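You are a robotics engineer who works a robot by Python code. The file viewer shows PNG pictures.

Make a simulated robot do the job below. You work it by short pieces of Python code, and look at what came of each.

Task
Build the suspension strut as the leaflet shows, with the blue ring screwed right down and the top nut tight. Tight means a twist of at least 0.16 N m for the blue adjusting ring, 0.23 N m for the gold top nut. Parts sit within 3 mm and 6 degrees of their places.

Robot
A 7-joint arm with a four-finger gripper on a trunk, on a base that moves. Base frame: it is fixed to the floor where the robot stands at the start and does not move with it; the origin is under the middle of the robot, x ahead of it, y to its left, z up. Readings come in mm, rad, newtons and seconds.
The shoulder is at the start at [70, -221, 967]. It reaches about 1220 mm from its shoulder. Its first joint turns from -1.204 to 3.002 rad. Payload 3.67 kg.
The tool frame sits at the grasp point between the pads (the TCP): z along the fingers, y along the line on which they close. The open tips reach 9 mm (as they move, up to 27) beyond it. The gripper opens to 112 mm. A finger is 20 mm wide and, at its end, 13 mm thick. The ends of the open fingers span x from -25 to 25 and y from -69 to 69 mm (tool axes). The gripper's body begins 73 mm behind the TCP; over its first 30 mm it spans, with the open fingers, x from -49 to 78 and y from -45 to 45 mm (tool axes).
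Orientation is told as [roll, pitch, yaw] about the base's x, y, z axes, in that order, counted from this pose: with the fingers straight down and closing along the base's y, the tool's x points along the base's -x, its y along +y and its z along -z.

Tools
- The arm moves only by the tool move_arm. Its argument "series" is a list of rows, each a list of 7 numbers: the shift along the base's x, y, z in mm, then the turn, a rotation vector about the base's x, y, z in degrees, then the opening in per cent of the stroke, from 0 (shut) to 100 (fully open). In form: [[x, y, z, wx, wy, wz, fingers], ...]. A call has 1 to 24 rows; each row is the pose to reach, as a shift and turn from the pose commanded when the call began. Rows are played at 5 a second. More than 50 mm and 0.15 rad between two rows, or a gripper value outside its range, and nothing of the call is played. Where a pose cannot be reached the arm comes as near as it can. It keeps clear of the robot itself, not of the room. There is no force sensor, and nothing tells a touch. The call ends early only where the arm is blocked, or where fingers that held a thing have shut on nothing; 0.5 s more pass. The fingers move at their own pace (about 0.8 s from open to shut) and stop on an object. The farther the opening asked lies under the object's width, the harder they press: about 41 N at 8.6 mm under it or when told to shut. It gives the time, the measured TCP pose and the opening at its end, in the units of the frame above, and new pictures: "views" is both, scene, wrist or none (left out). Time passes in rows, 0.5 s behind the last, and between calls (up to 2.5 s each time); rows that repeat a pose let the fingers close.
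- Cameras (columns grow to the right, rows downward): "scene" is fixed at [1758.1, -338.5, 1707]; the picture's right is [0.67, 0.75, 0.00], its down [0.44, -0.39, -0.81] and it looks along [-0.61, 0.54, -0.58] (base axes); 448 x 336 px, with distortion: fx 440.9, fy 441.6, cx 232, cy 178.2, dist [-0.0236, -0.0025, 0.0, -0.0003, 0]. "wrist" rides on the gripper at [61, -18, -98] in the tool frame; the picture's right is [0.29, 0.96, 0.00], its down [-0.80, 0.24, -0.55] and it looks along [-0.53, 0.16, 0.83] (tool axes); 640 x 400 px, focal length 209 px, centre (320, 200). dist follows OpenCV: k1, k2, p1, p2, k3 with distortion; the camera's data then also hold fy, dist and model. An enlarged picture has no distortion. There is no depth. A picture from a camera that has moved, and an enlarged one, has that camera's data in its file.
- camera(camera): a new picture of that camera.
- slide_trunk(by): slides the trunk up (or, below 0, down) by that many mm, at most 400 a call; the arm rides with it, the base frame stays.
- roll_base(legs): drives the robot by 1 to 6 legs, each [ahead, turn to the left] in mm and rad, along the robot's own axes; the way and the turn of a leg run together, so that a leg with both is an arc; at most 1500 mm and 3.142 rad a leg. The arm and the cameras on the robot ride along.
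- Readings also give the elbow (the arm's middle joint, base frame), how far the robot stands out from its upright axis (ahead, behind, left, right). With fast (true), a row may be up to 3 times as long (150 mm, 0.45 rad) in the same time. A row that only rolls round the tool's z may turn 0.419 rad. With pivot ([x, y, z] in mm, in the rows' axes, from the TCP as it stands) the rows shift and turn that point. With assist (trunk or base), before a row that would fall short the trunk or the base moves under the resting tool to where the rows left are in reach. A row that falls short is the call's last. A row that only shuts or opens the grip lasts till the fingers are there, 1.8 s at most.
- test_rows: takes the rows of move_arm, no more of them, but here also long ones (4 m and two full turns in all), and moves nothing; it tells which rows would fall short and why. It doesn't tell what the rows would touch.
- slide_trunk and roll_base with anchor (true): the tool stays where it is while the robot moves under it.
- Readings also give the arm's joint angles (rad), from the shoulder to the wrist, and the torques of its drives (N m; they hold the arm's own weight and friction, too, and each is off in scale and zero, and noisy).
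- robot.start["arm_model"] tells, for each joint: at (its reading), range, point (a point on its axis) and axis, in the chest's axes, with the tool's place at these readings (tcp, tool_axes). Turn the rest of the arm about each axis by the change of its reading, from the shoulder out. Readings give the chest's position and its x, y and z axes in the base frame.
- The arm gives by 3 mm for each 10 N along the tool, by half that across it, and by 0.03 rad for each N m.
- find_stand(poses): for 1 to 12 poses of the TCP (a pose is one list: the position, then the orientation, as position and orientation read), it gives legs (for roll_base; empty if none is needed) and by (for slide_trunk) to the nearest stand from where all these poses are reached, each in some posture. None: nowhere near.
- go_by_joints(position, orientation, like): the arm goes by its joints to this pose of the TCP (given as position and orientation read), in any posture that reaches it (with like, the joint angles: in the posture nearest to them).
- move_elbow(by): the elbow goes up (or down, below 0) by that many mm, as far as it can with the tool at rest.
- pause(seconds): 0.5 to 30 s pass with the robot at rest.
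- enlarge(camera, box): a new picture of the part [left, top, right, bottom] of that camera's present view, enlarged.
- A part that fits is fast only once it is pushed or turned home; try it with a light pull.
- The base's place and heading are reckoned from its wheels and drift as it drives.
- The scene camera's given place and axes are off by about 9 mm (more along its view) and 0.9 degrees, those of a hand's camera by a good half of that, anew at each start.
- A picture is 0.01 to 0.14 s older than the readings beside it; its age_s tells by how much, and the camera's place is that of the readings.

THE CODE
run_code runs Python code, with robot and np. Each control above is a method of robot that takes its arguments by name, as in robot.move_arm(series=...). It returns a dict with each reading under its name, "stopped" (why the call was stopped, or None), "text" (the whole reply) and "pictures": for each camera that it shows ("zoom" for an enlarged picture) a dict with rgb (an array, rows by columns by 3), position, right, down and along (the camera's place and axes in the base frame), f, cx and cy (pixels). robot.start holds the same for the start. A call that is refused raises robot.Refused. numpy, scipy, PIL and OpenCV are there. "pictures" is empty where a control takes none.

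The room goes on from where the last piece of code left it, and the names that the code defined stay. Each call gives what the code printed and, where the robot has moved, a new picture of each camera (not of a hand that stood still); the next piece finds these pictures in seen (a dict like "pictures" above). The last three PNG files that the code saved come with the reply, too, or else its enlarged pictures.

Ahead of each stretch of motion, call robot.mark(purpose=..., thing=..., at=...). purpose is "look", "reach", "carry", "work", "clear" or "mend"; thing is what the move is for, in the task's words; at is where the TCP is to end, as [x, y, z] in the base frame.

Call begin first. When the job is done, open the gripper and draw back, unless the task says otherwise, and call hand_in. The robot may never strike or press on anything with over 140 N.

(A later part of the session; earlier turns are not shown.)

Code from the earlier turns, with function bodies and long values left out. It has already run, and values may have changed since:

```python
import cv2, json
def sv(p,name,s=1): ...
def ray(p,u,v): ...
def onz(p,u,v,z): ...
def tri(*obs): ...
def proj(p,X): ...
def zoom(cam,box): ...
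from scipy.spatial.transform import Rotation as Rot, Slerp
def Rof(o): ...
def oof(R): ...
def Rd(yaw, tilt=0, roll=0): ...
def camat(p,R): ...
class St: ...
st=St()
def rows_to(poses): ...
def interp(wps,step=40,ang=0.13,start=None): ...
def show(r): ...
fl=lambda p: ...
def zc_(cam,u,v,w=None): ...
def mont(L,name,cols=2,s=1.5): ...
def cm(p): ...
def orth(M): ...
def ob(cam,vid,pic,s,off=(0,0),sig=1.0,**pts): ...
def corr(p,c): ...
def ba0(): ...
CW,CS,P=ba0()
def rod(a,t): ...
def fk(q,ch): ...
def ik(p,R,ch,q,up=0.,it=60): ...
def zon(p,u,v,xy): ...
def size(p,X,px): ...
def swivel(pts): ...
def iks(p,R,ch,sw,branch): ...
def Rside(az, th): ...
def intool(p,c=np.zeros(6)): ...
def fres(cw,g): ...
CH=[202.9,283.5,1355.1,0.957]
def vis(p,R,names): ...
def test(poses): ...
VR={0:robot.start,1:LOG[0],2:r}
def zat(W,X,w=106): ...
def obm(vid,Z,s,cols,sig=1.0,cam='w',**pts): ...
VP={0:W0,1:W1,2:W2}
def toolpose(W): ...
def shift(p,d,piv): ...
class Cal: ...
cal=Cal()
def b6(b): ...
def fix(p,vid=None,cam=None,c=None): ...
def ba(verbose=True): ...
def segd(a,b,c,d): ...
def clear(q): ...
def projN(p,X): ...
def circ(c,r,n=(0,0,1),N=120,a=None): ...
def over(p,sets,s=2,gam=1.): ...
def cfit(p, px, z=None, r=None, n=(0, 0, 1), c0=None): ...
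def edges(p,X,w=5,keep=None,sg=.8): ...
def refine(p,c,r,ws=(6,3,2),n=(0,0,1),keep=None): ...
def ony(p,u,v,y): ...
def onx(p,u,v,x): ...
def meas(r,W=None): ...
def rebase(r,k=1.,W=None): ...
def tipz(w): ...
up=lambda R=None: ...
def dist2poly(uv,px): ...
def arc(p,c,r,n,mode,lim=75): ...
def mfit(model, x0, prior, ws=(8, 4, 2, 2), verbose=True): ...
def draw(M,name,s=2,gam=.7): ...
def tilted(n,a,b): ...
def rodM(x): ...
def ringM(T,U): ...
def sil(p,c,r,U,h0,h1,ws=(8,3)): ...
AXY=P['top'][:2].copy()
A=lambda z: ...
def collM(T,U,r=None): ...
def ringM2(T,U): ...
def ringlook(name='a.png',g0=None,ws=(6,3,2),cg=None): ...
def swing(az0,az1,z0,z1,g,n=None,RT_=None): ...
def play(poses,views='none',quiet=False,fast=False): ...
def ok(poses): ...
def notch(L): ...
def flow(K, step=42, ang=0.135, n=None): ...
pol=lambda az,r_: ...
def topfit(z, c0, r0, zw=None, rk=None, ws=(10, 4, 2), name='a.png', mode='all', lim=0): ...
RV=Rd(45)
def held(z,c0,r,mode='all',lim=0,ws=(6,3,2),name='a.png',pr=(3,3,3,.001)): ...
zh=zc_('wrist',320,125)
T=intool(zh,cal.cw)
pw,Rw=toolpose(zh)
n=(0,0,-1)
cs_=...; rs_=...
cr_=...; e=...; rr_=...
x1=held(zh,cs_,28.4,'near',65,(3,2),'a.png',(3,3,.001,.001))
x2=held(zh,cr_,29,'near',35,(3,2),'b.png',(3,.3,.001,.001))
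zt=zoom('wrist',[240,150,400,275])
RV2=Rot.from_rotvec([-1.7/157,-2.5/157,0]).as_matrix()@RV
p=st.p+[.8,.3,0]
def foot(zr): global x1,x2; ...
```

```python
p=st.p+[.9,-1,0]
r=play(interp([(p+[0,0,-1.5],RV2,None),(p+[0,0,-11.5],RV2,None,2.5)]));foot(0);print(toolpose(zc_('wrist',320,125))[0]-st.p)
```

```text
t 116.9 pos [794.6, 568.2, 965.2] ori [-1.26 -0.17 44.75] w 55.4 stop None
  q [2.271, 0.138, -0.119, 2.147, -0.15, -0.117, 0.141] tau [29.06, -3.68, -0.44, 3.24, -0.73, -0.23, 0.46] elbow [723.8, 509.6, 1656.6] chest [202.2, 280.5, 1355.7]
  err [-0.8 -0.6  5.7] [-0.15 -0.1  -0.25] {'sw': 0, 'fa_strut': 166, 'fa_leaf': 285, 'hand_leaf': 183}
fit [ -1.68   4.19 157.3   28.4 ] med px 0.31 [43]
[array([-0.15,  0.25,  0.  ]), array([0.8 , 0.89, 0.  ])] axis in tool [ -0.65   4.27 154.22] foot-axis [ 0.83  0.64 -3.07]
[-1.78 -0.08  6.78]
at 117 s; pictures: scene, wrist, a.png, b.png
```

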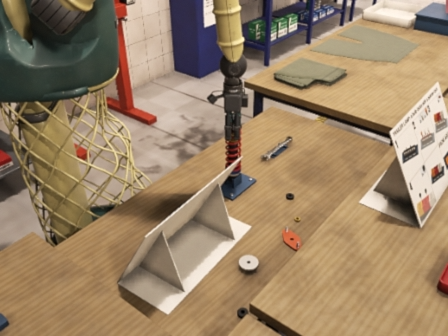

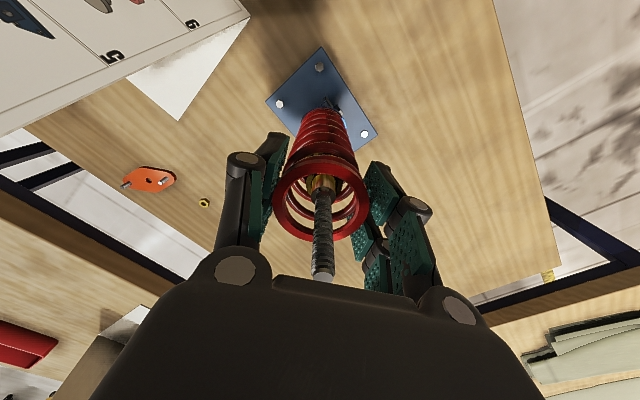

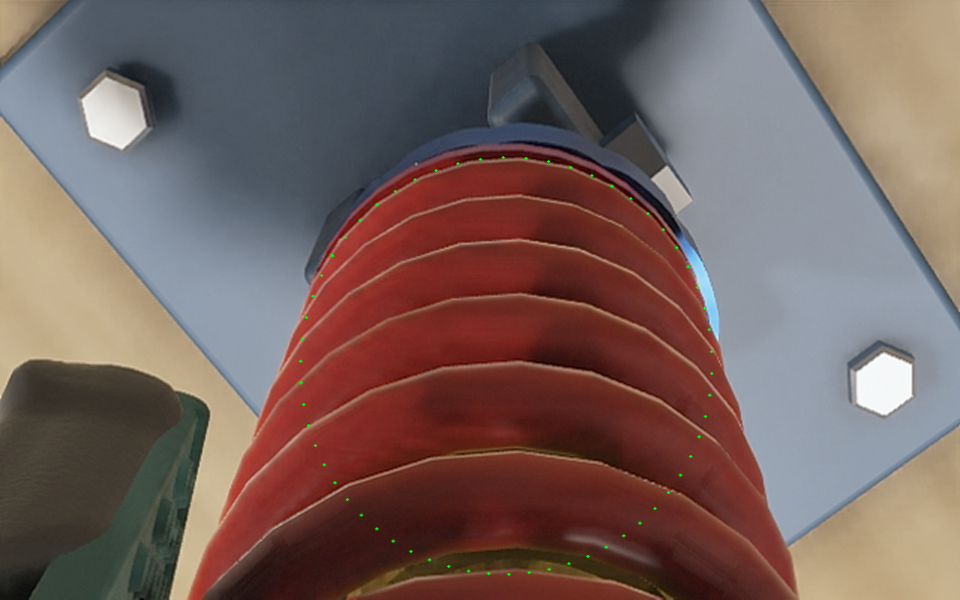

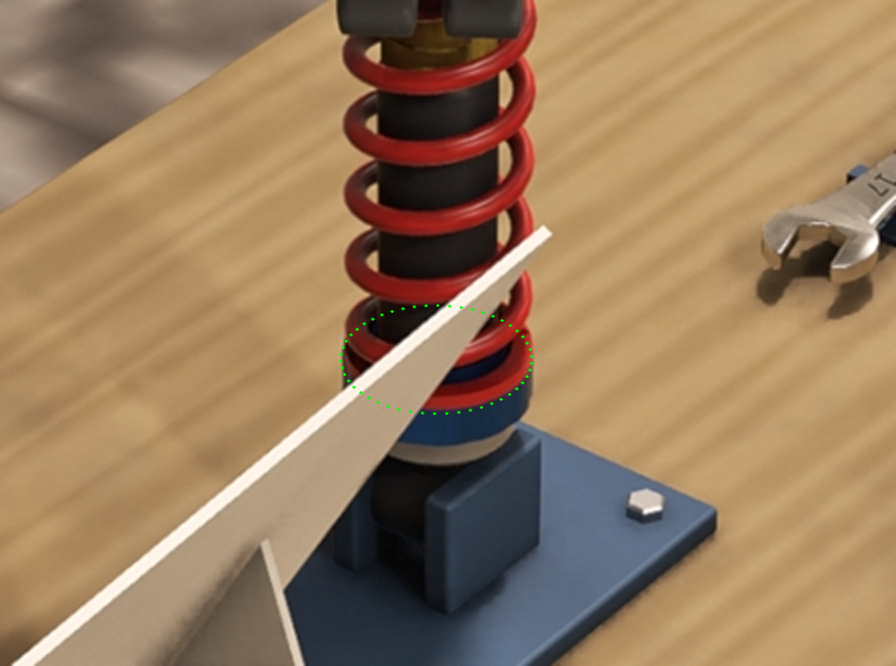

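```python
p=st.p+[0,0,3.5];se=P['seat'][:2]+[1.3,.7];RSe=Rd(80)
for sw in(0,25):
    q,c=iks(np.r_[se,760],RSe,CH,np.radians(sw),-1);print(q,clear(q))
PP=flow([(*p,45,0,66),(p[0],p[1],1045,45,0,66),(830,545,1078,49,0,66),(1040,395,1072,76,0,66),(*(se+[-8,6]),1020,80,0,66),(*se,930,80,0,66),(*se,840,80,0,66),(*se,805,80,0,66,18)],step=46)
print(len(PP))
if ok(PP):
    robot.mark(purpose='clear',thing='red spring',at=list(PP[2][0]))
    play([(p,RV2,40),(p,RV2,66)]+PP[:2],quiet=True)
    robot.mark(purpose='reach',thing='upper spring seat',at=[*se,759])
    r=play(PP[2:],'wrist');VP[12]=r['pictures']['wrist'];VR[12]=r;print(toolpose(VP[12])[0]-st.p)
    z12=zat(VP[12],P['seat']-[0,0,5],150);ct,x=topfit(z12,P['seat'],28.6,zw=738.9,ws=(10,4,2));s_=zoom('scene',[170,105,300,202]);sv(over(fix(s_),[circ(A(971),28.5,N=50),circ(A(805.7),29,N=50)],2),'b.png')
```

```text
[ 1.85  0.76 -0.2   1.44 -0.   -0.33 -1.22] {'sw': 0, 'fa_strut': 384, 'fa_leaf': 117, 'hand_leaf': 126}
[ 1.86  1.04  0.13  1.44 -0.95 -0.48 -0.54] {'sw': 25, 'fa_strut': 402, 'fa_leaf': 114, 'hand_leaf': 126}
17
every row is in reach
t 121.9 pos [1120.3, 334.1, 808.0] ori [ 0.   -0.17 79.87] w 74.6 stop None
  q [2.019, 0.923, -0.105, 1.511, -0.67, -0.412, -0.71] tau [26.81, -18.42, 5.54, -1.23, -0.33, -0.42, 0.68] elbow [932.4, 210.4, 1459.2] chest [203.1, 279.1, 1356.1]
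  err [-1.42 -1.52  3.  ] [ 0.17 -0.03 -0.13] {'sw': 16, 'fa_strut': 402, 'fa_leaf': 131, 'hand_leaf': 125}
[-1.58 -3.82  3.13]
fit [1119.47  333.48  738.9    28.97] med px 0.19 [113]
 tool [-1.61  0.96 69.23] by cmd [1121.05  337.37  735.77]
at 122 s; pictures: scene, wrist, a.png, b.png
```

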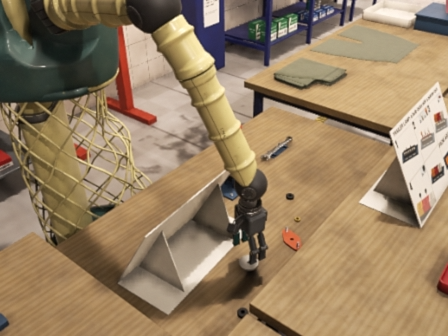

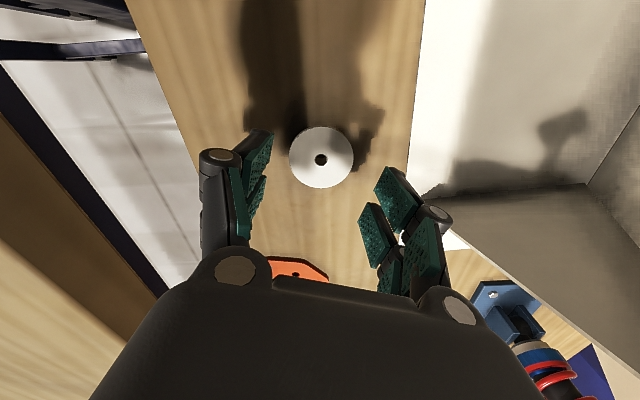

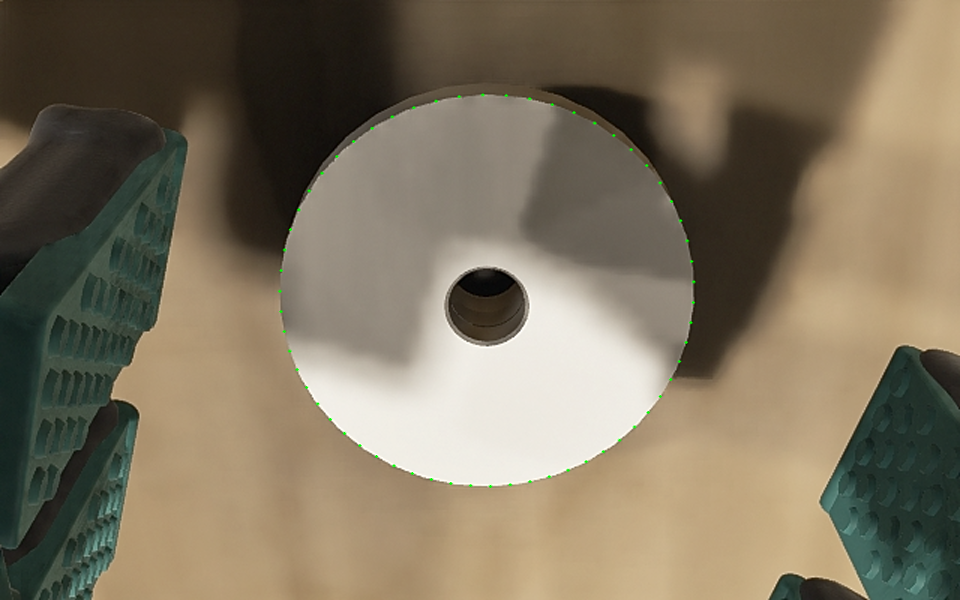

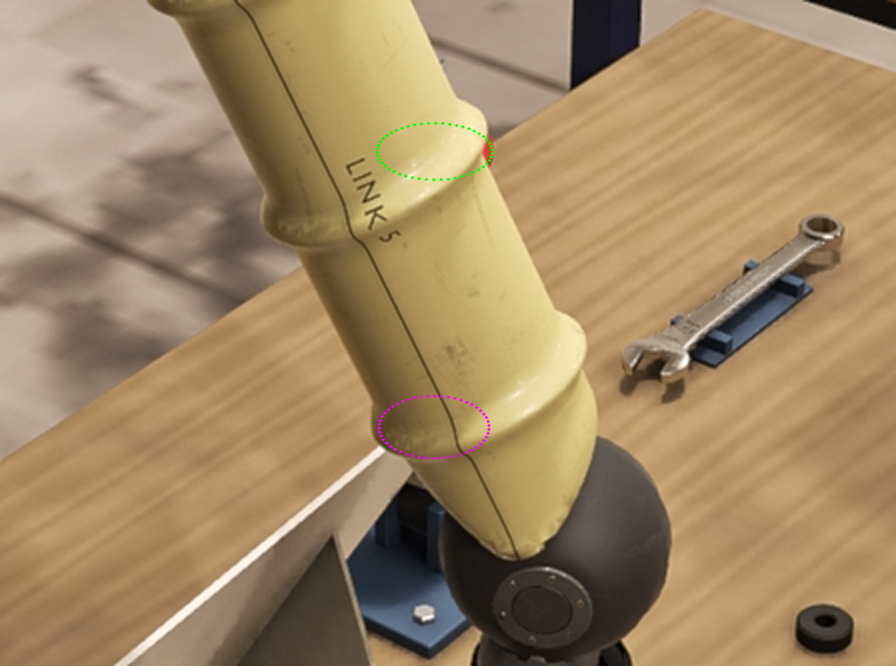

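```python
pg=st.p+st.R@(ct-[0,0,19.6])+[-.3,-.8,2]
r=play(interp([(pg+[0,0,12],RSe,64,18),(pg,RSe,60,6)]))
zh=zoom('wrist',[240,125,400,225]);xs_=held(zh,[0,0,21],29,ws=(12,5,2))
```

```text
t 123.5 pos [1119.8, 334.0, 760.7] ori [ 0.29  0.   79.81] w 66.2 stop None
  q [1.874, 0.932, -0.005, 1.438, -0.648, -0.398, -0.735] tau [30.2, -11.9, 4.32, -1.2, -0.48, -0.22, 0.54] elbow [939.8, 223.6, 1413.6] chest [202.6, 281.3, 1355.5]
  err [-0.95 -2.57  3.33] [ 0.05  0.28 -0.19] {'sw': 15, 'fa_strut': 397, 'fa_leaf': 115, 'hand_leaf': 126}
fit [ 0.05 -1.06 22.26 29.  ] med px 0.21 [99]
at 123 s; pictures: scene, wrist, a.png
```

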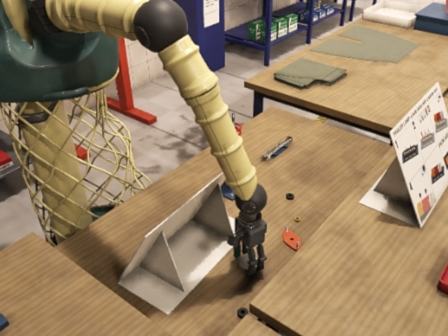

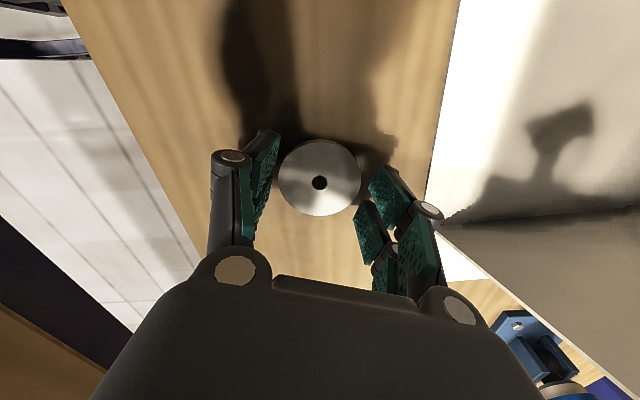

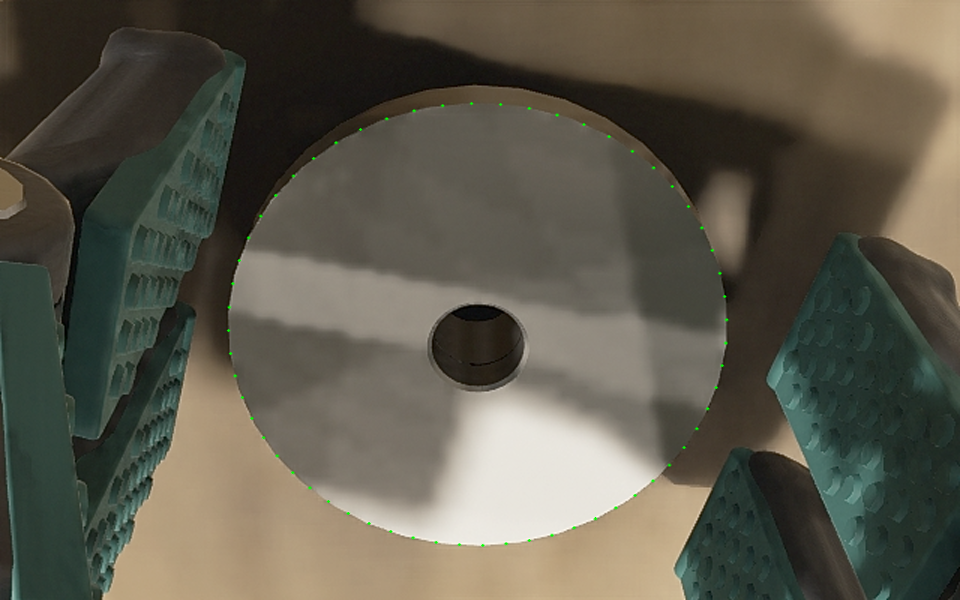

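```python
print(toolpose(zh)[0]-st.p);st.p=st.p+[-1.3,-2.7,3.1]
pg=st.p+st.R@(xs_[:3]-[0,0,19.4])
r=play([(pg,RSe,60),(pg,RSe,57),(pg,RSe,40)]);zh=zoom('wrist',[240,125,400,225]);xs_=held(zh,[0,0,19.4],29,ws=(8,4,2),name=None)
def carry_far(p,yaw0,yaw1,g,zh_,off=(0,0),zc=None):
    zc=zc or zh_+10;e=AXY+off;d=(p[:2]-e)/np.linalg.norm(p[:2]-e);Y=lambda t:yaw0+(yaw1-yaw0)*t
    return flow([(*p,yaw0,0,g),(p[0],p[1],p[2]+25,yaw0,0,g,25),(p[0],p[1],950,yaw0,0,g),(*(p[:2]-12*d),zc-45,yaw0,0,g),(*(p[:2]-90*d),zc,Y(.15),0,g),(*(e+22*d),zc-2,Y(.97),0,g),(*e,zh_,yaw1,0,g,10)],step=46)
if 53<r['grip_width']<59:
    PP=carry_far(pg,80,45,40,1066)
    if ok(PP):
        robot.mark(purpose='carry',thing='upper spring seat',at=[*AXY,999])
        r=play(PP,'wrist');zh=zoom('wrist',[240,125,400,225]);xs_=held(zh,xs_[:3],29,ws=(8,4,2));print(toolpose(zh)[0]-st.p)
        zr=zoom('wrist',[250,55,390,145]);sv(over(fix(zr),[circ(P['sh'],8,N=40),circ(A(971),28.5),np.array([P['bolt'+k] for k in 'ABC'])],2,.7),'b.png');s_=zc_('scene',234,122);sv(over(fix(s_),[circ(A(971),28.5,N=50)],2),'c.png')
```

```text
[-1.36 -0.7   3.27]
t 124.5 pos [1121.3, 335.6, 755.7] ori [ 0.11  0.23 79.87] w 56.1 stop None
  q [1.864, 0.923, -0.005, 1.433, -0.648, -0.391, -0.728] tau [28.36, -11.61, 5.87, -1.84, -0.38, -0.31, 0.4] elbow [942.3, 225.8, 1410.4] chest [202.9, 281.3, 1355.5]
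  err [ 0.82  1.97 -1.91] [-0.21  0.15 -0.13] {'sw': 15, 'fa_strut': 395, 'fa_leaf': 115, 'hand_leaf': 127}
fit [ 0.67 -0.2  18.9  29.  ] med px 0.23 [98]
every row is in reach
t 128.6 pos [793.2, 571.7, 1063.0] ori [ 0.06 -0.11 44.86] w 56.1 stop None
  q [2.475, 0.15, -0.124, 2.197, -0.157, -0.267, 0.136] tau [31.48, -6.36, 1.77, -0.22, -0.55, -0.68, 0.6] elbow [689.4, 449.4, 1737.7] chest [203.4, 281.7, 1355.4]
  err [ 0.31  2.19 -3.  ] [ 0.12 -0.04 -0.14] {'sw': 2, 'fa_strut': 262, 'fa_leaf': 359, 'hand_leaf': 216}
fit [ 0.58 -0.19 18.94 29.  ] med px 0.23 [99]
[ 0.46  2.78 -4.24]
at 129 s; pictures: scene, wrist, a.png, b.png, c.png
```

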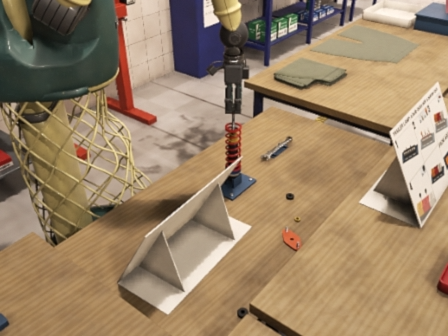

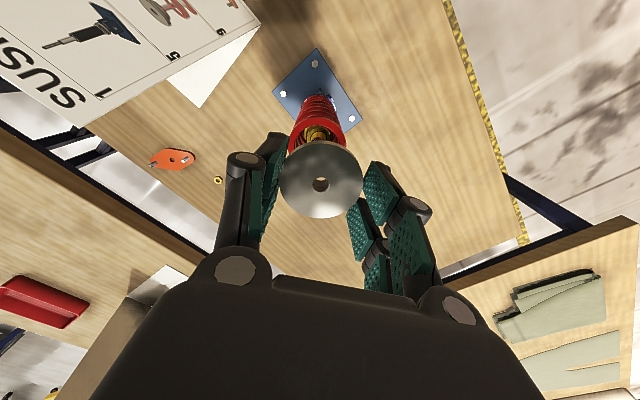

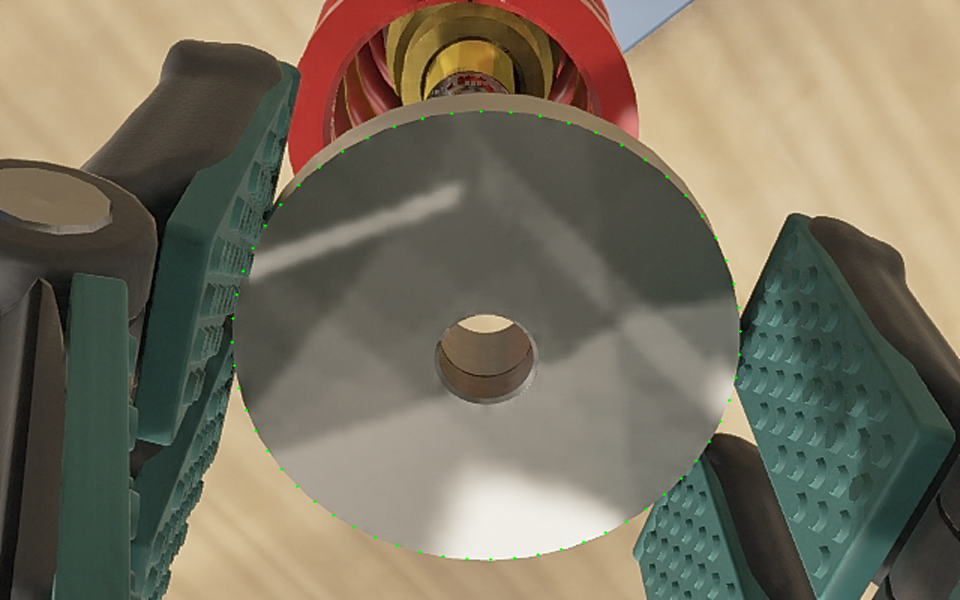

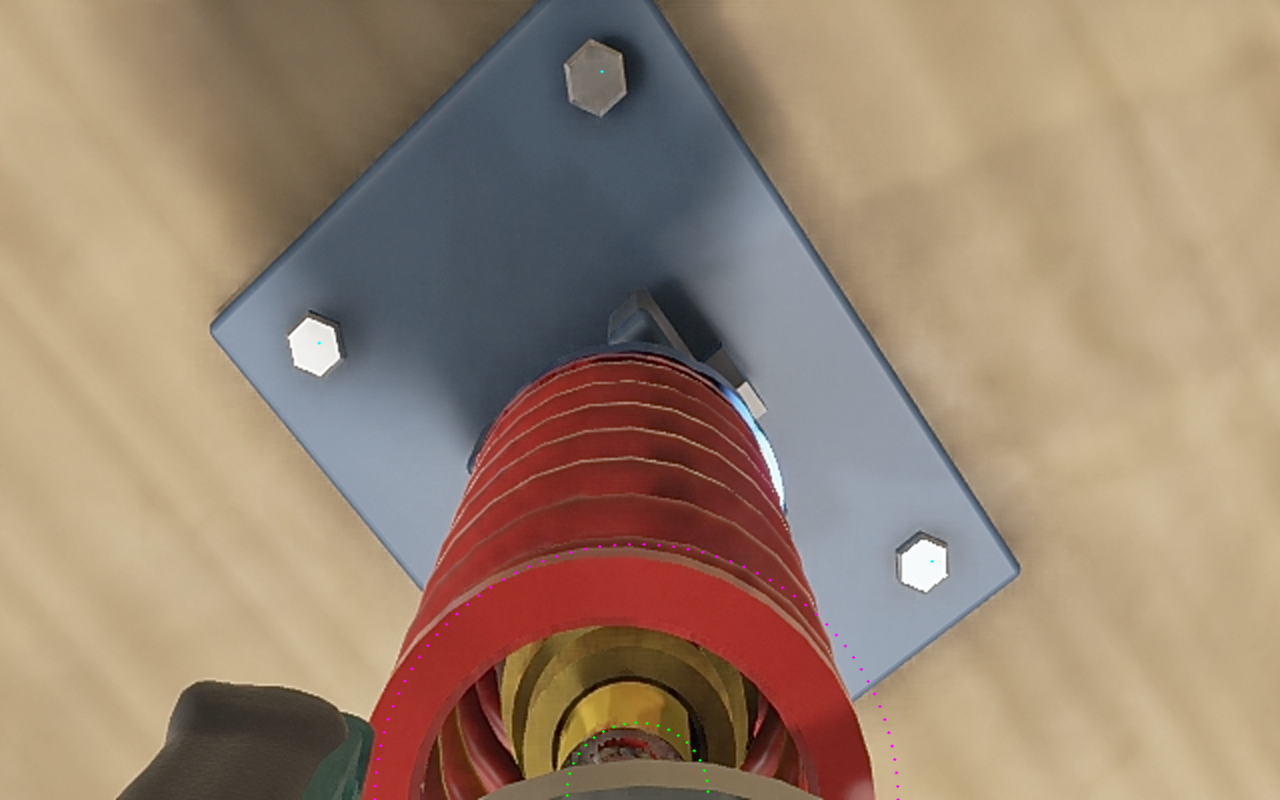

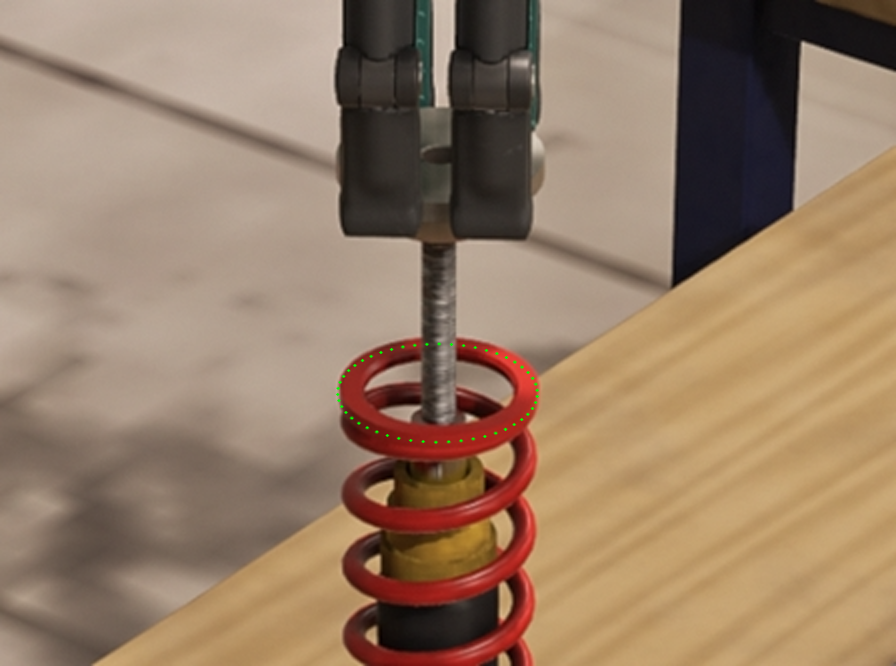

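```python
st.p=st.p+[.4,2.3,-3.1]
zr=zc_('wrist',320,125);T=intool(zr,cal.cw);pw,Rw=toolpose(zr);U=up(Rw)
c0=Rw.T@(P['sh']-pw);print(c0)
M=lambda x:[(T,x[:3],8,U,'near',40),(T,x[:3]-15*U+[x[3],x[4],0],13,U,'near',75)]
x=mfit(M,[c0[0]-.7,c0[1]-1,c0[2]+.5,0,0],[3,3,.01,.3,.3],ws=(4,3,2));draw(M(x),'a.png',2)
rodtop=x[:3]+59.3*U;print('rod top in tool',rodtop,'seat-rod',st.R@(xs_[:3]+[0,0,18.3]-rodtop))
xsp=held(zr,x[:3]+9.5*U+[0,-.6,0],28.5,'near',85,(4,2,2),'b.png',(3,3,.01,.001));print('spring top - rod',st.R@(xsp[:3]-x[:3]))
```

```text
[  2.11  -1.3  100.29]
fit [  1.2   -2.54 100.79   0.1    0.46] med px 0.23 [27, 44]
rod top in tool [ 1.2  -2.63 41.49] seat-rod [-1.29  2.17  4.25]
fit [ 1.22 -3.71 91.29 28.5 ] med px 0.38 [55]
spring top - rod [ 0.81 -0.85  9.5 ]
at 129 s; pictures: a.png, b.png
```

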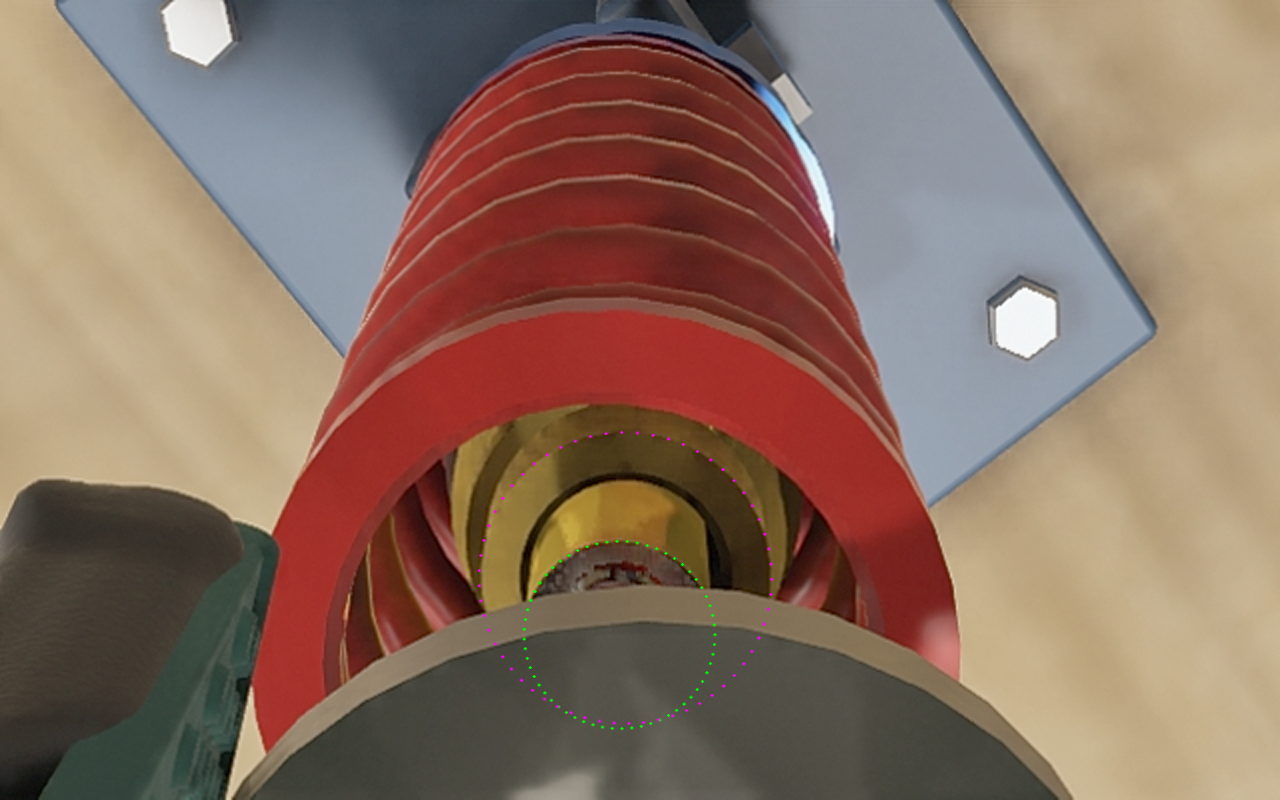

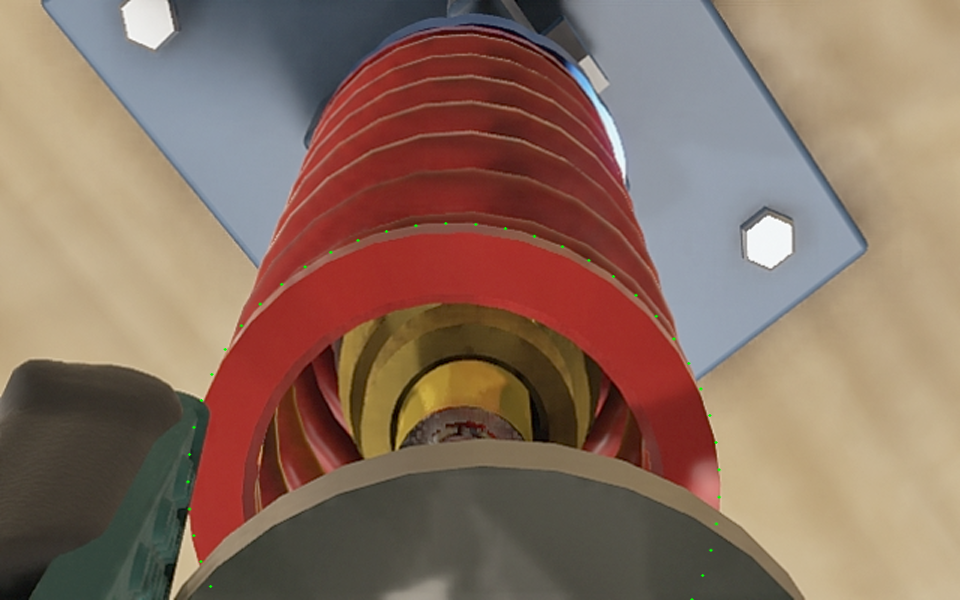

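```python
xsh=x.copy();d=np.array([1.5,-1.9,-2]);r=play([(st.p+d,RV,40)])
zr=zc_('wrist',320,125);T=intool(zr,cal.cw);pw,Rw=toolpose(zr);U=up(orth(Rw+Rof(r['orientation'])));c0=xsh[:3]-RV.T@d
x=mfit(M,[*c0,xsh[3],xsh[4]],[3,3,.01,.02,.02],ws=(4,3,2));draw(M(x),'a.png',1.5)
rodtop=x[:3]+59.3*U;print('rod top in tool',rodtop,'seat-rod',st.R@(xs_[:3]+[0,0,18.3]-rodtop));sv(zc_('scene',234,122),'c.png',2)
```

```text
t 129.1 pos [795.1, 568.7, 1059.5] ori [ 0.06 -0.11 44.86] w 56.1 stop None
  q [2.475, 0.155, -0.127, 2.199, -0.159, -0.264, 0.133] tau [31.25, -7.09, 1.73, -1.1, -0.44, -0.43, 0.54] elbow [690.2, 443.5, 1735.3] chest [203.6, 281.2, 1355.4]
  err [ 0.31 -1.21 -1.4 ] [ 0.12 -0.04 -0.14] {'sw': 2, 'fa_strut': 262, 'fa_leaf': 357, 'hand_leaf': 214}
fit [ 0.43  0.55 98.79  0.1   0.47] med px 0.23 [27, 47]
rod top in tool [ 0.39  0.66 39.49] seat-rod [ 0.46 -0.74  2.25]
at 129 s; pictures: scene, wrist, a.png, c.png
```

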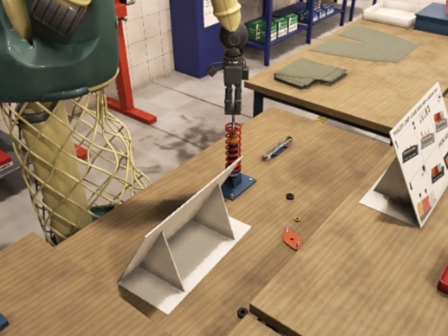

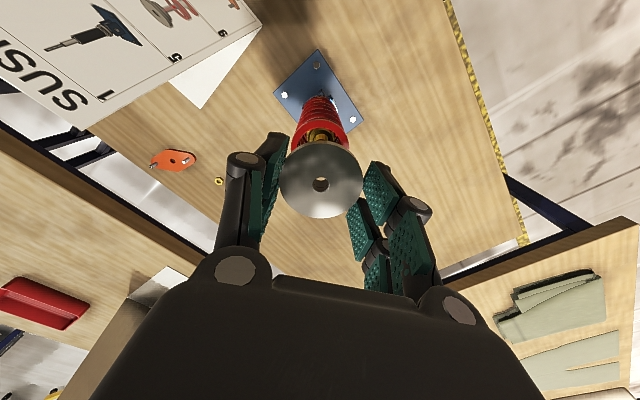

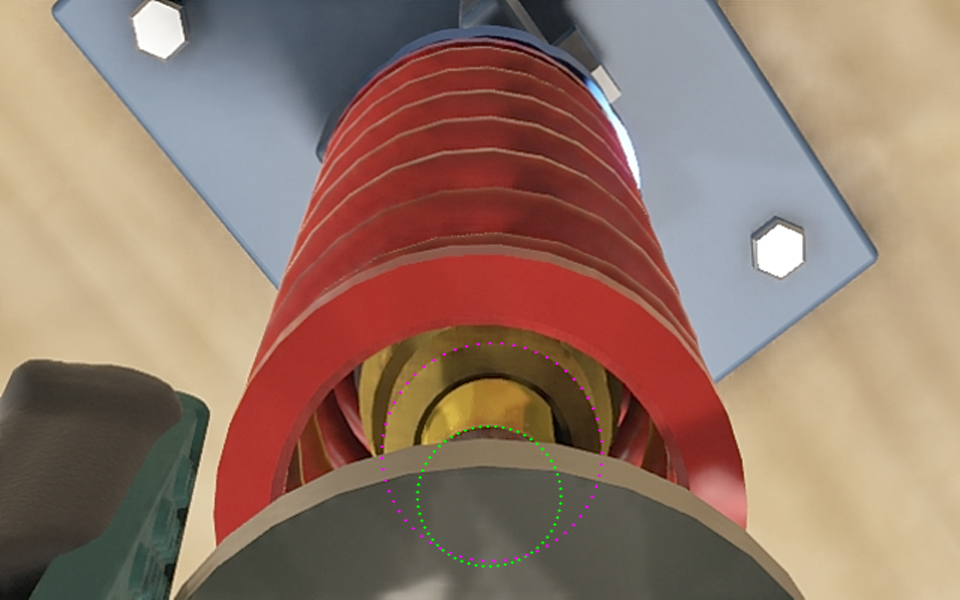

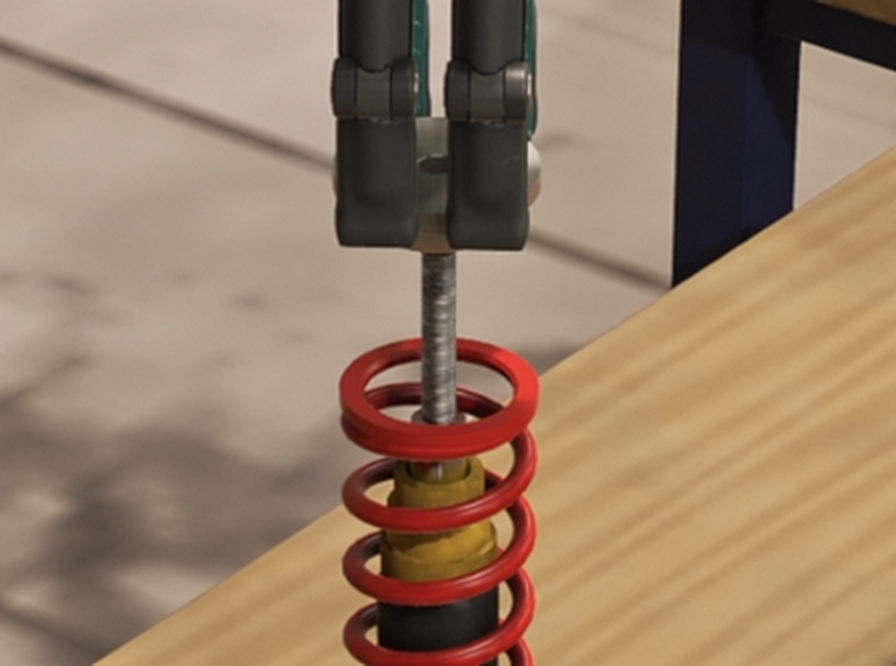

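```python
p=st.p+[-.1,.9,0];pS0=p.copy()
r=play(interp([(p+[0,0,-.7],RV,None),(p+[0,0,-8],RV,None,1.9)]))
zh=zoom('wrist',[240,125,400,225]);xs2=held(zh,xs_[:3],29,ws=(8,4,2));print(toolpose(zh)[0]-st.p);sv(zc_('scene',234,122),'c.png',2)
```

```text
t 130.5 pos [794.4, 570.8, 1052.9] ori [ 0.29  0.   44.98] w 56.1 stop None
  q [2.459, 0.161, -0.126, 2.194, -0.161, -0.255, 0.131] tau [31.43, -6.66, 0.32, -2.34, -0.63, -0.58, 0.5] elbow [696.8, 446.5, 1731.9] chest [203.2, 281.9, 1355.3]
  err [-0.29 -0.01  0.  ] [ 0.2   0.2  -0.02] {'sw': 3, 'fa_strut': 254, 'fa_leaf': 349, 'hand_leaf': 211}
fit [ 0.59 -0.19 18.89 29.  ] med px 0.25 [95]
[0.91 0.25 0.15]
at 131 s; pictures: scene, wrist, a.png, c.png
```

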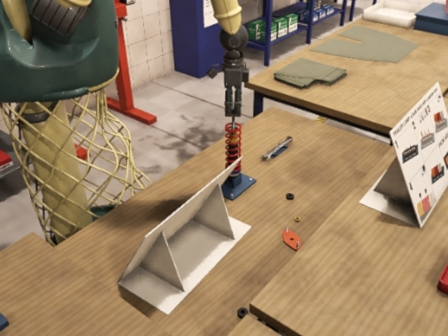

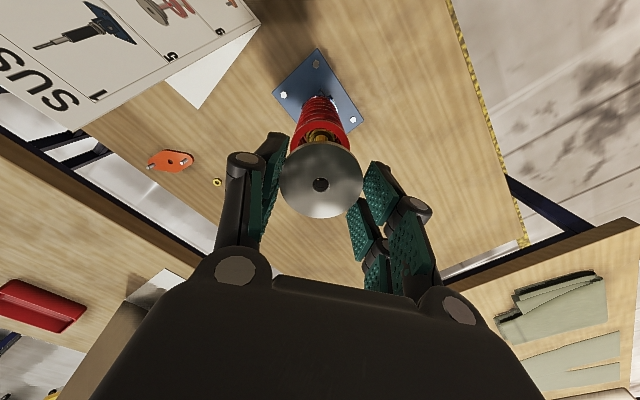

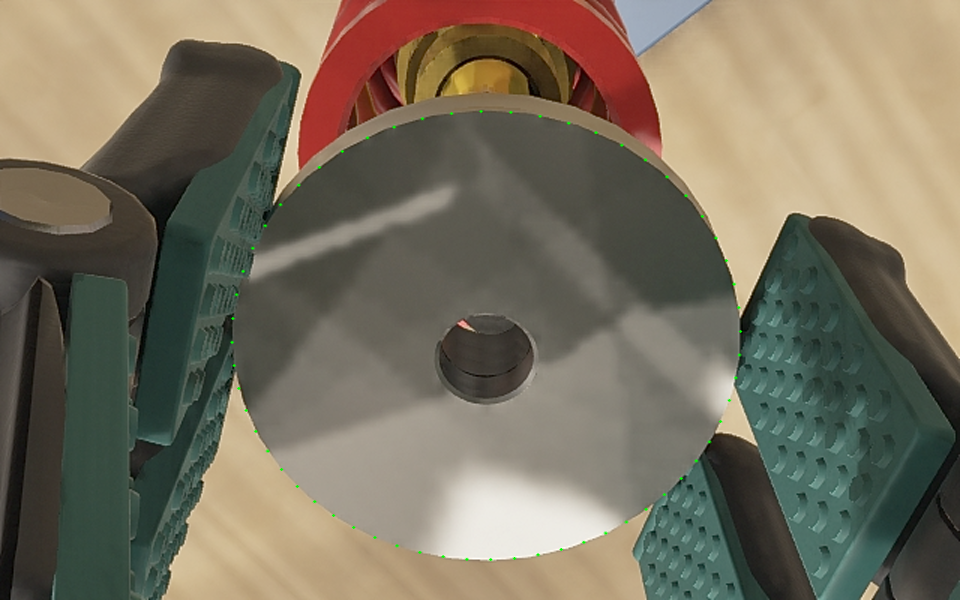

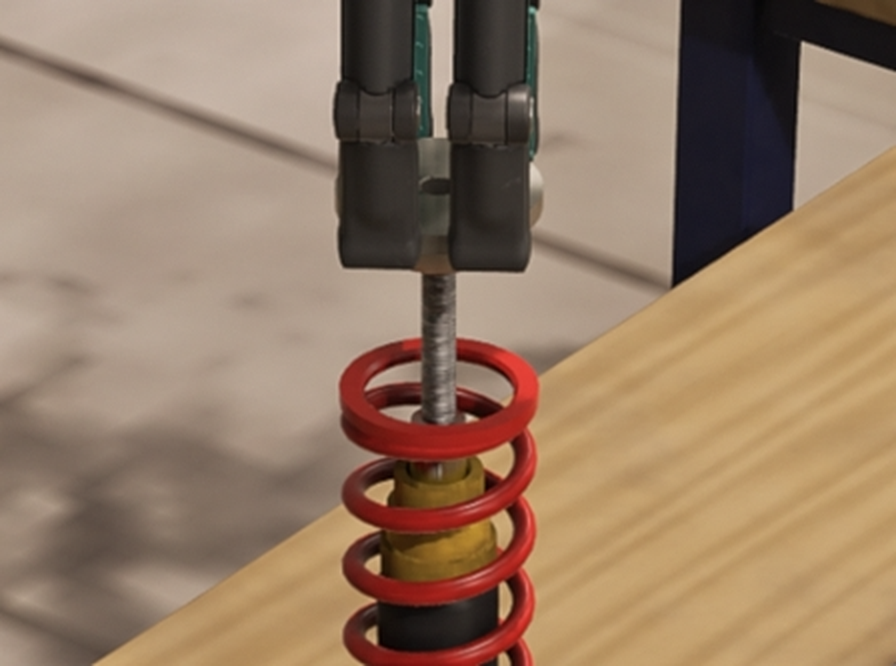

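```python
p=st.p
r=play(interp([((p[0],p[1],1013),RV,None,13),((p[0],p[1],997.5),RV,None,3.2)]))
zh=zoom('wrist',[235,125,405,245]);xs2=held(zh,xs_[:3],29,ws=(8,4,2));print(toolpose(zh)[0]-st.p);s_=zc_('scene',234,122);sv(over(fix(s_),[circ(A(980),29,N=50)],2),'c.png')
```

```text
t 132.8 pos [793.8, 569.6, 996.9] ori [ 0.17 -0.11 44.98] w 56.1 stop None
  q [2.344, 0.161, -0.119, 2.169, -0.157, -0.162, 0.133] tau [30.84, -4.77, -0.67, 0.95, -0.73, -0.79, 0.59] elbow [719.1, 479.3, 1690.0] chest [203.0, 281.8, 1355.4]
  err [-0.89 -1.21 -0.6 ] [ 0.2   0.04 -0.02] {'sw': 2, 'fa_strut': 199, 'fa_leaf': 306, 'hand_leaf': 193}
fit [ 0.55 -0.18 19.02 29.  ] med px 0.2 [93]
[-0.53 -0.73  0.65]
at 133 s; pictures: scene, wrist, a.png, c.png
```

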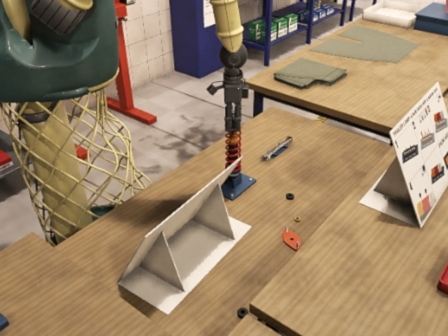

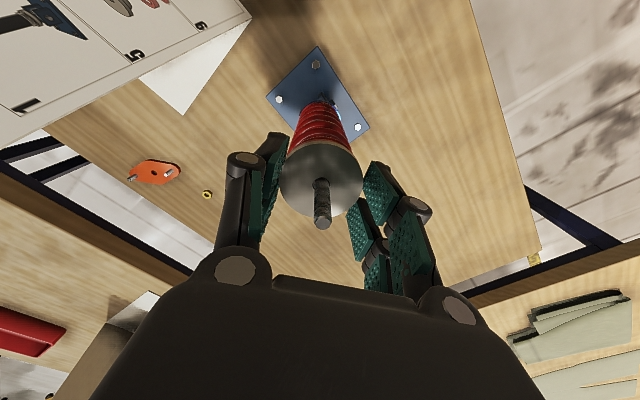

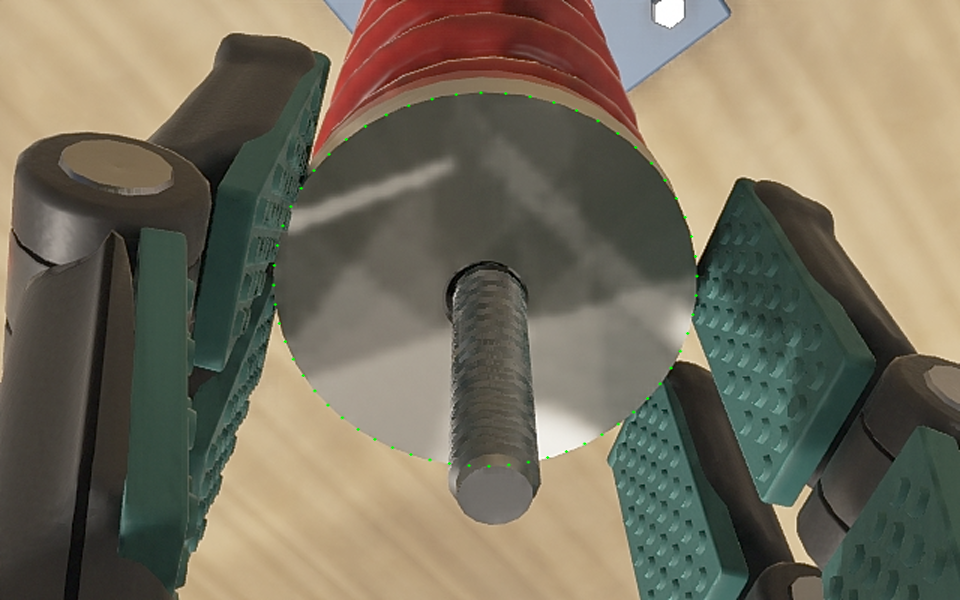

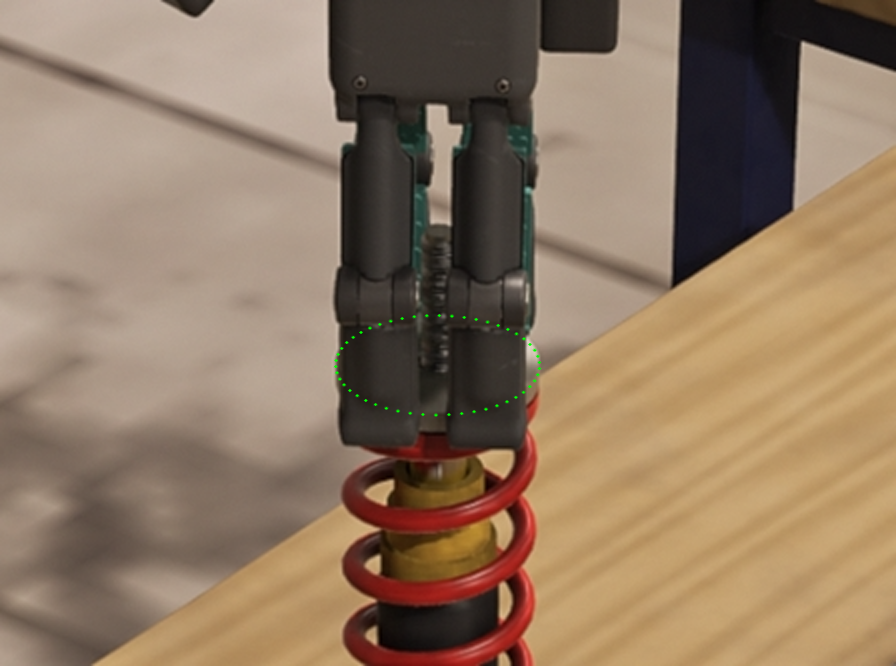

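```python
p=st.p.copy();b=P['b1'][:2]+[.5,.5]
PP=flow([(*p,45,0,62),(p[0],p[1],1050,45,0,62),(835,592,1068,45,0,55),(950,655,985,45,0,46),(*b,850,45,0,42),(*b,795,45,0,42,19)],step=46)
if ok(PP):
    robot.mark(purpose='clear',thing='upper spring seat',at=list(PP[1][0]))
    r=play([(p+[0,0,-1.5],RV,40),(p+[0,0,-1.5],RV,62)]+PP[:2],quiet=True)
    robot.mark(purpose='reach',thing='lower rubber bush',at=[*b,750])
    r=play(PP[2:],'wrist');W=r['pictures']['wrist'];print(toolpose(W)[0]-st.p)
    z=zat(W,P['b1']-[0,0,5]);ct,x=topfit(z,P['b1'],15,zw=731.5,ws=(10,4,2));s_=zc_('scene',234,130);sv(over(fix(s_),[circ(A(979),29,N=50)],2),'b.png')
```

```text
every row is in reach
t 137.6 pos [983.3, 671.0, 792.9] ori [ 0.    0.   44.98] w 48.1 stop None
  q [1.829, 0.305, -0.014, 1.436, -0.175, -0.386, 0.037] tau [44.96, -3.68, 2.55, -0.85, -0.46, -0.54, 0.82] elbow [832.5, 519.2, 1446.3] chest [201.9, 281.3, 1355.8]
  err [-0.26 -2.01 -2.1 ] [ 0.    0.   -0.02] {'sw': 4, 'fa_strut': 202, 'fa_leaf': 216, 'hand_leaf': 218}
[ 1.09 -1.4  -0.83]
fit [984.3  672.35 731.5   14.94] med px 0.22 [81]
 tool [-0.26  0.91 62.67] by cmd [983.1  673.84 732.33]
at 138 s; pictures: scene, wrist, a.png, b.png
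```

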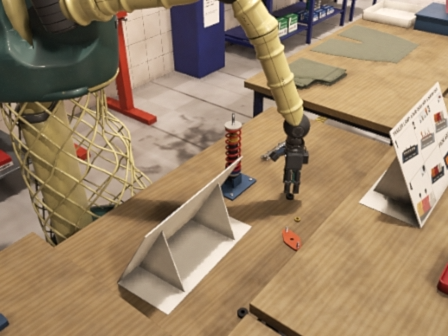

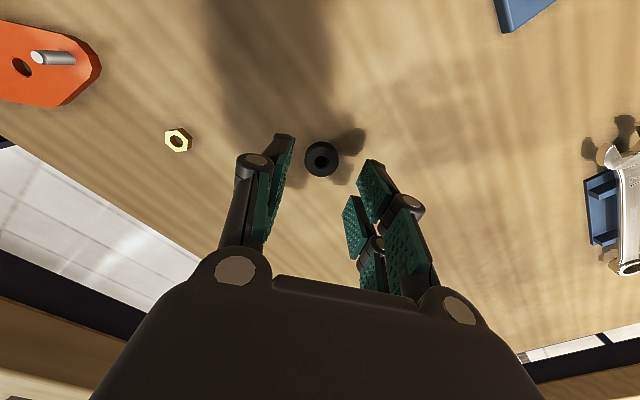

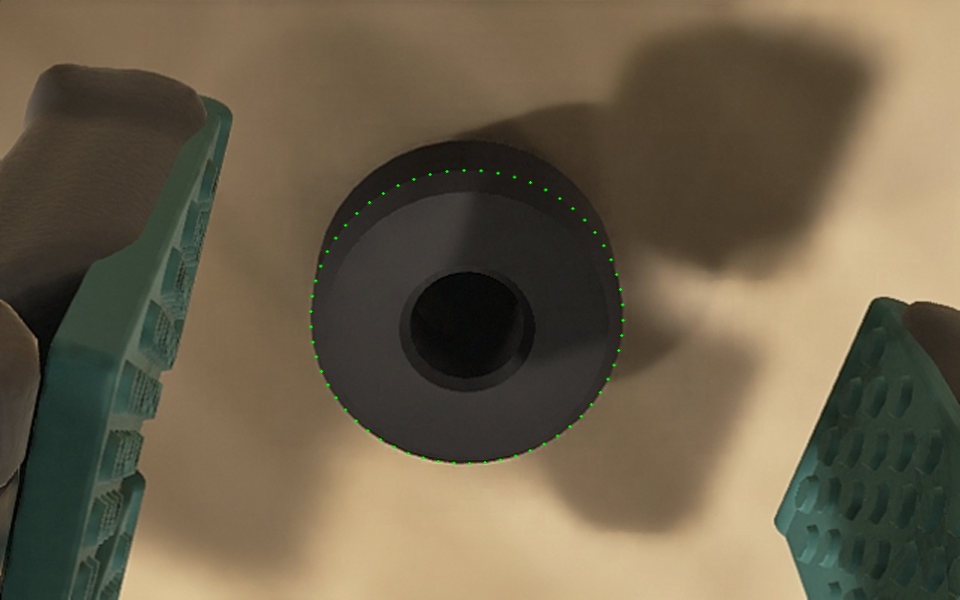

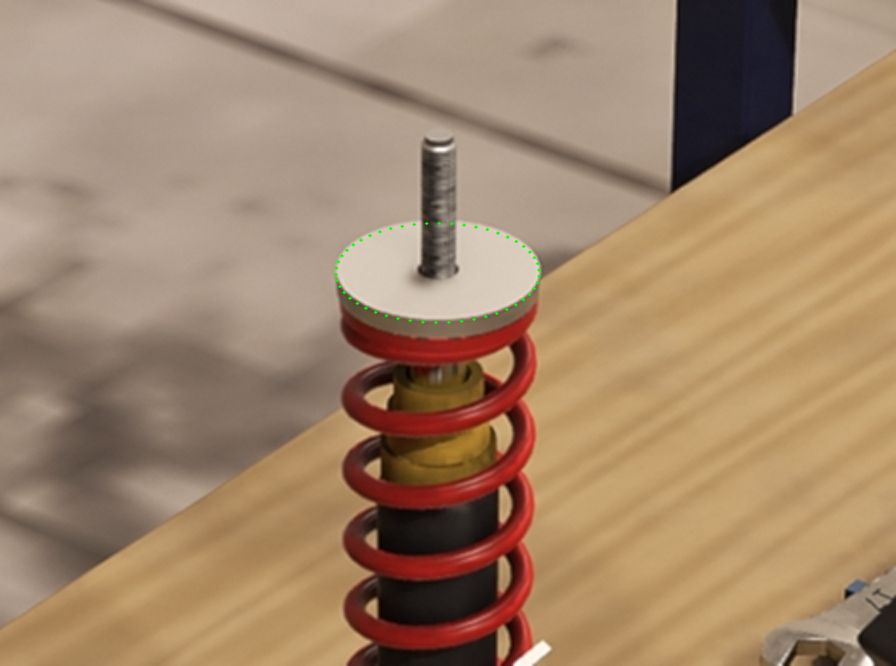

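```python
zn=zat(W,P['nut']);zmo=zoom('wrist',[0,10,160,110])
pg=st.p+st.R@(ct-[0,0,19.3])
r=play(interp([(pg+[0,0,12],RV,40,16),(pg,RV,34,6)])+[(pg,RV,16)]);zh=zc_('wrist',321,180);xb=held(zh,[0,0,19.3],15,'far',115,ws=(8,4,2),name=None)
def rodmeas(xpart,hpart,name='b.png',ztop=1020.8):
    zr=zc_('wrist',321,160);T=intool(zr,cal.cw);pw,Rw=toolpose(zr);pw=(pw+np.array(st.last['position'])+st.p)/3;Rw=orth(Rw+Rof(st.last['orientation']));U=up(Rw)
    c0=Rw.T@(P['top']-pw);print('pred rod top',c0)
    sv(over(T,[circ(c0,4,U,40),circ(c0-41.3*U,5.3,U,40),circ(c0-41.3*U,29,U)],2,.7),name);return zr,T,c0,U
if 25<r['grip_width']<31:
    PP=flow([(*pg,45,0,16),(pg[0],pg[1],pg[2]+25,45,0,16,25),(965,663,900,45,0,16),(880,617,1060,45,0,16),(812,580,1072,45,0,16,35),(794.2,570.4,1065,45,0,16,10)],step=46)
    if ok(PP):
        robot.mark(purpose='carry',thing='lower rubber bush',at=[794,570.4,1009.5])
        r=play(PP,'wrist');zh=zc_('wrist',321,180);xb=held(zh,xb[:3],15,'far',115,ws=(6,4,2));zr,T,c0,U=rodmeas(xb,10.7);sv(zc_('scene',234,112),'c.png',2)
```

```text
t 140.0 pos [981.4, 673.6, 751.4] ori [ 0.11 -0.11 44.98] w 27.5 stop None
  q [1.752, 0.304, 0.005, 1.379, -0.169, -0.368, 0.033] tau [43.03, -3.03, 1.55, -2.68, -0.41, -0.71, 0.54] elbow [833.6, 527.4, 1406.5] chest [202.6, 281.1, 1355.3]
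  err [-1.7  -0.24 -0.23] [ 0.16 -0.   -0.02] {'sw': 4, 'fa_strut': 188, 'fa_leaf': 205, 'hand_leaf': 218}
fit [-0.77  0.13 21.86 15.  ] med px 0.21 [52]
every row is in reach
t 142.9 pos [794.2, 570.3, 1066.3] ori [ 0.11 -0.11 44.98] w 27.5 stop None
  q [2.485, 0.157, -0.124, 2.199, -0.178, -0.274, 0.15] tau [29.71, -6.82, 2.32, -0.86, -0.57, -0.67, 0.48] elbow [690.3, 444.0, 1739.6] chest [202.2, 281.1, 1355.7]
  err [-0.  -0.1  1.3] [ 0.16 -0.   -0.02] {'sw': 3, 'fa_strut': 267, 'fa_leaf': 361, 'hand_leaf': 216}
fit [-1.    0.21 22.23 15.  ] med px 0.01 [53]
pred rod top [ 1.48  0.4  45.2 ]
at 143 s; pictures: scene, wrist, a.png, b.png, c.png
```

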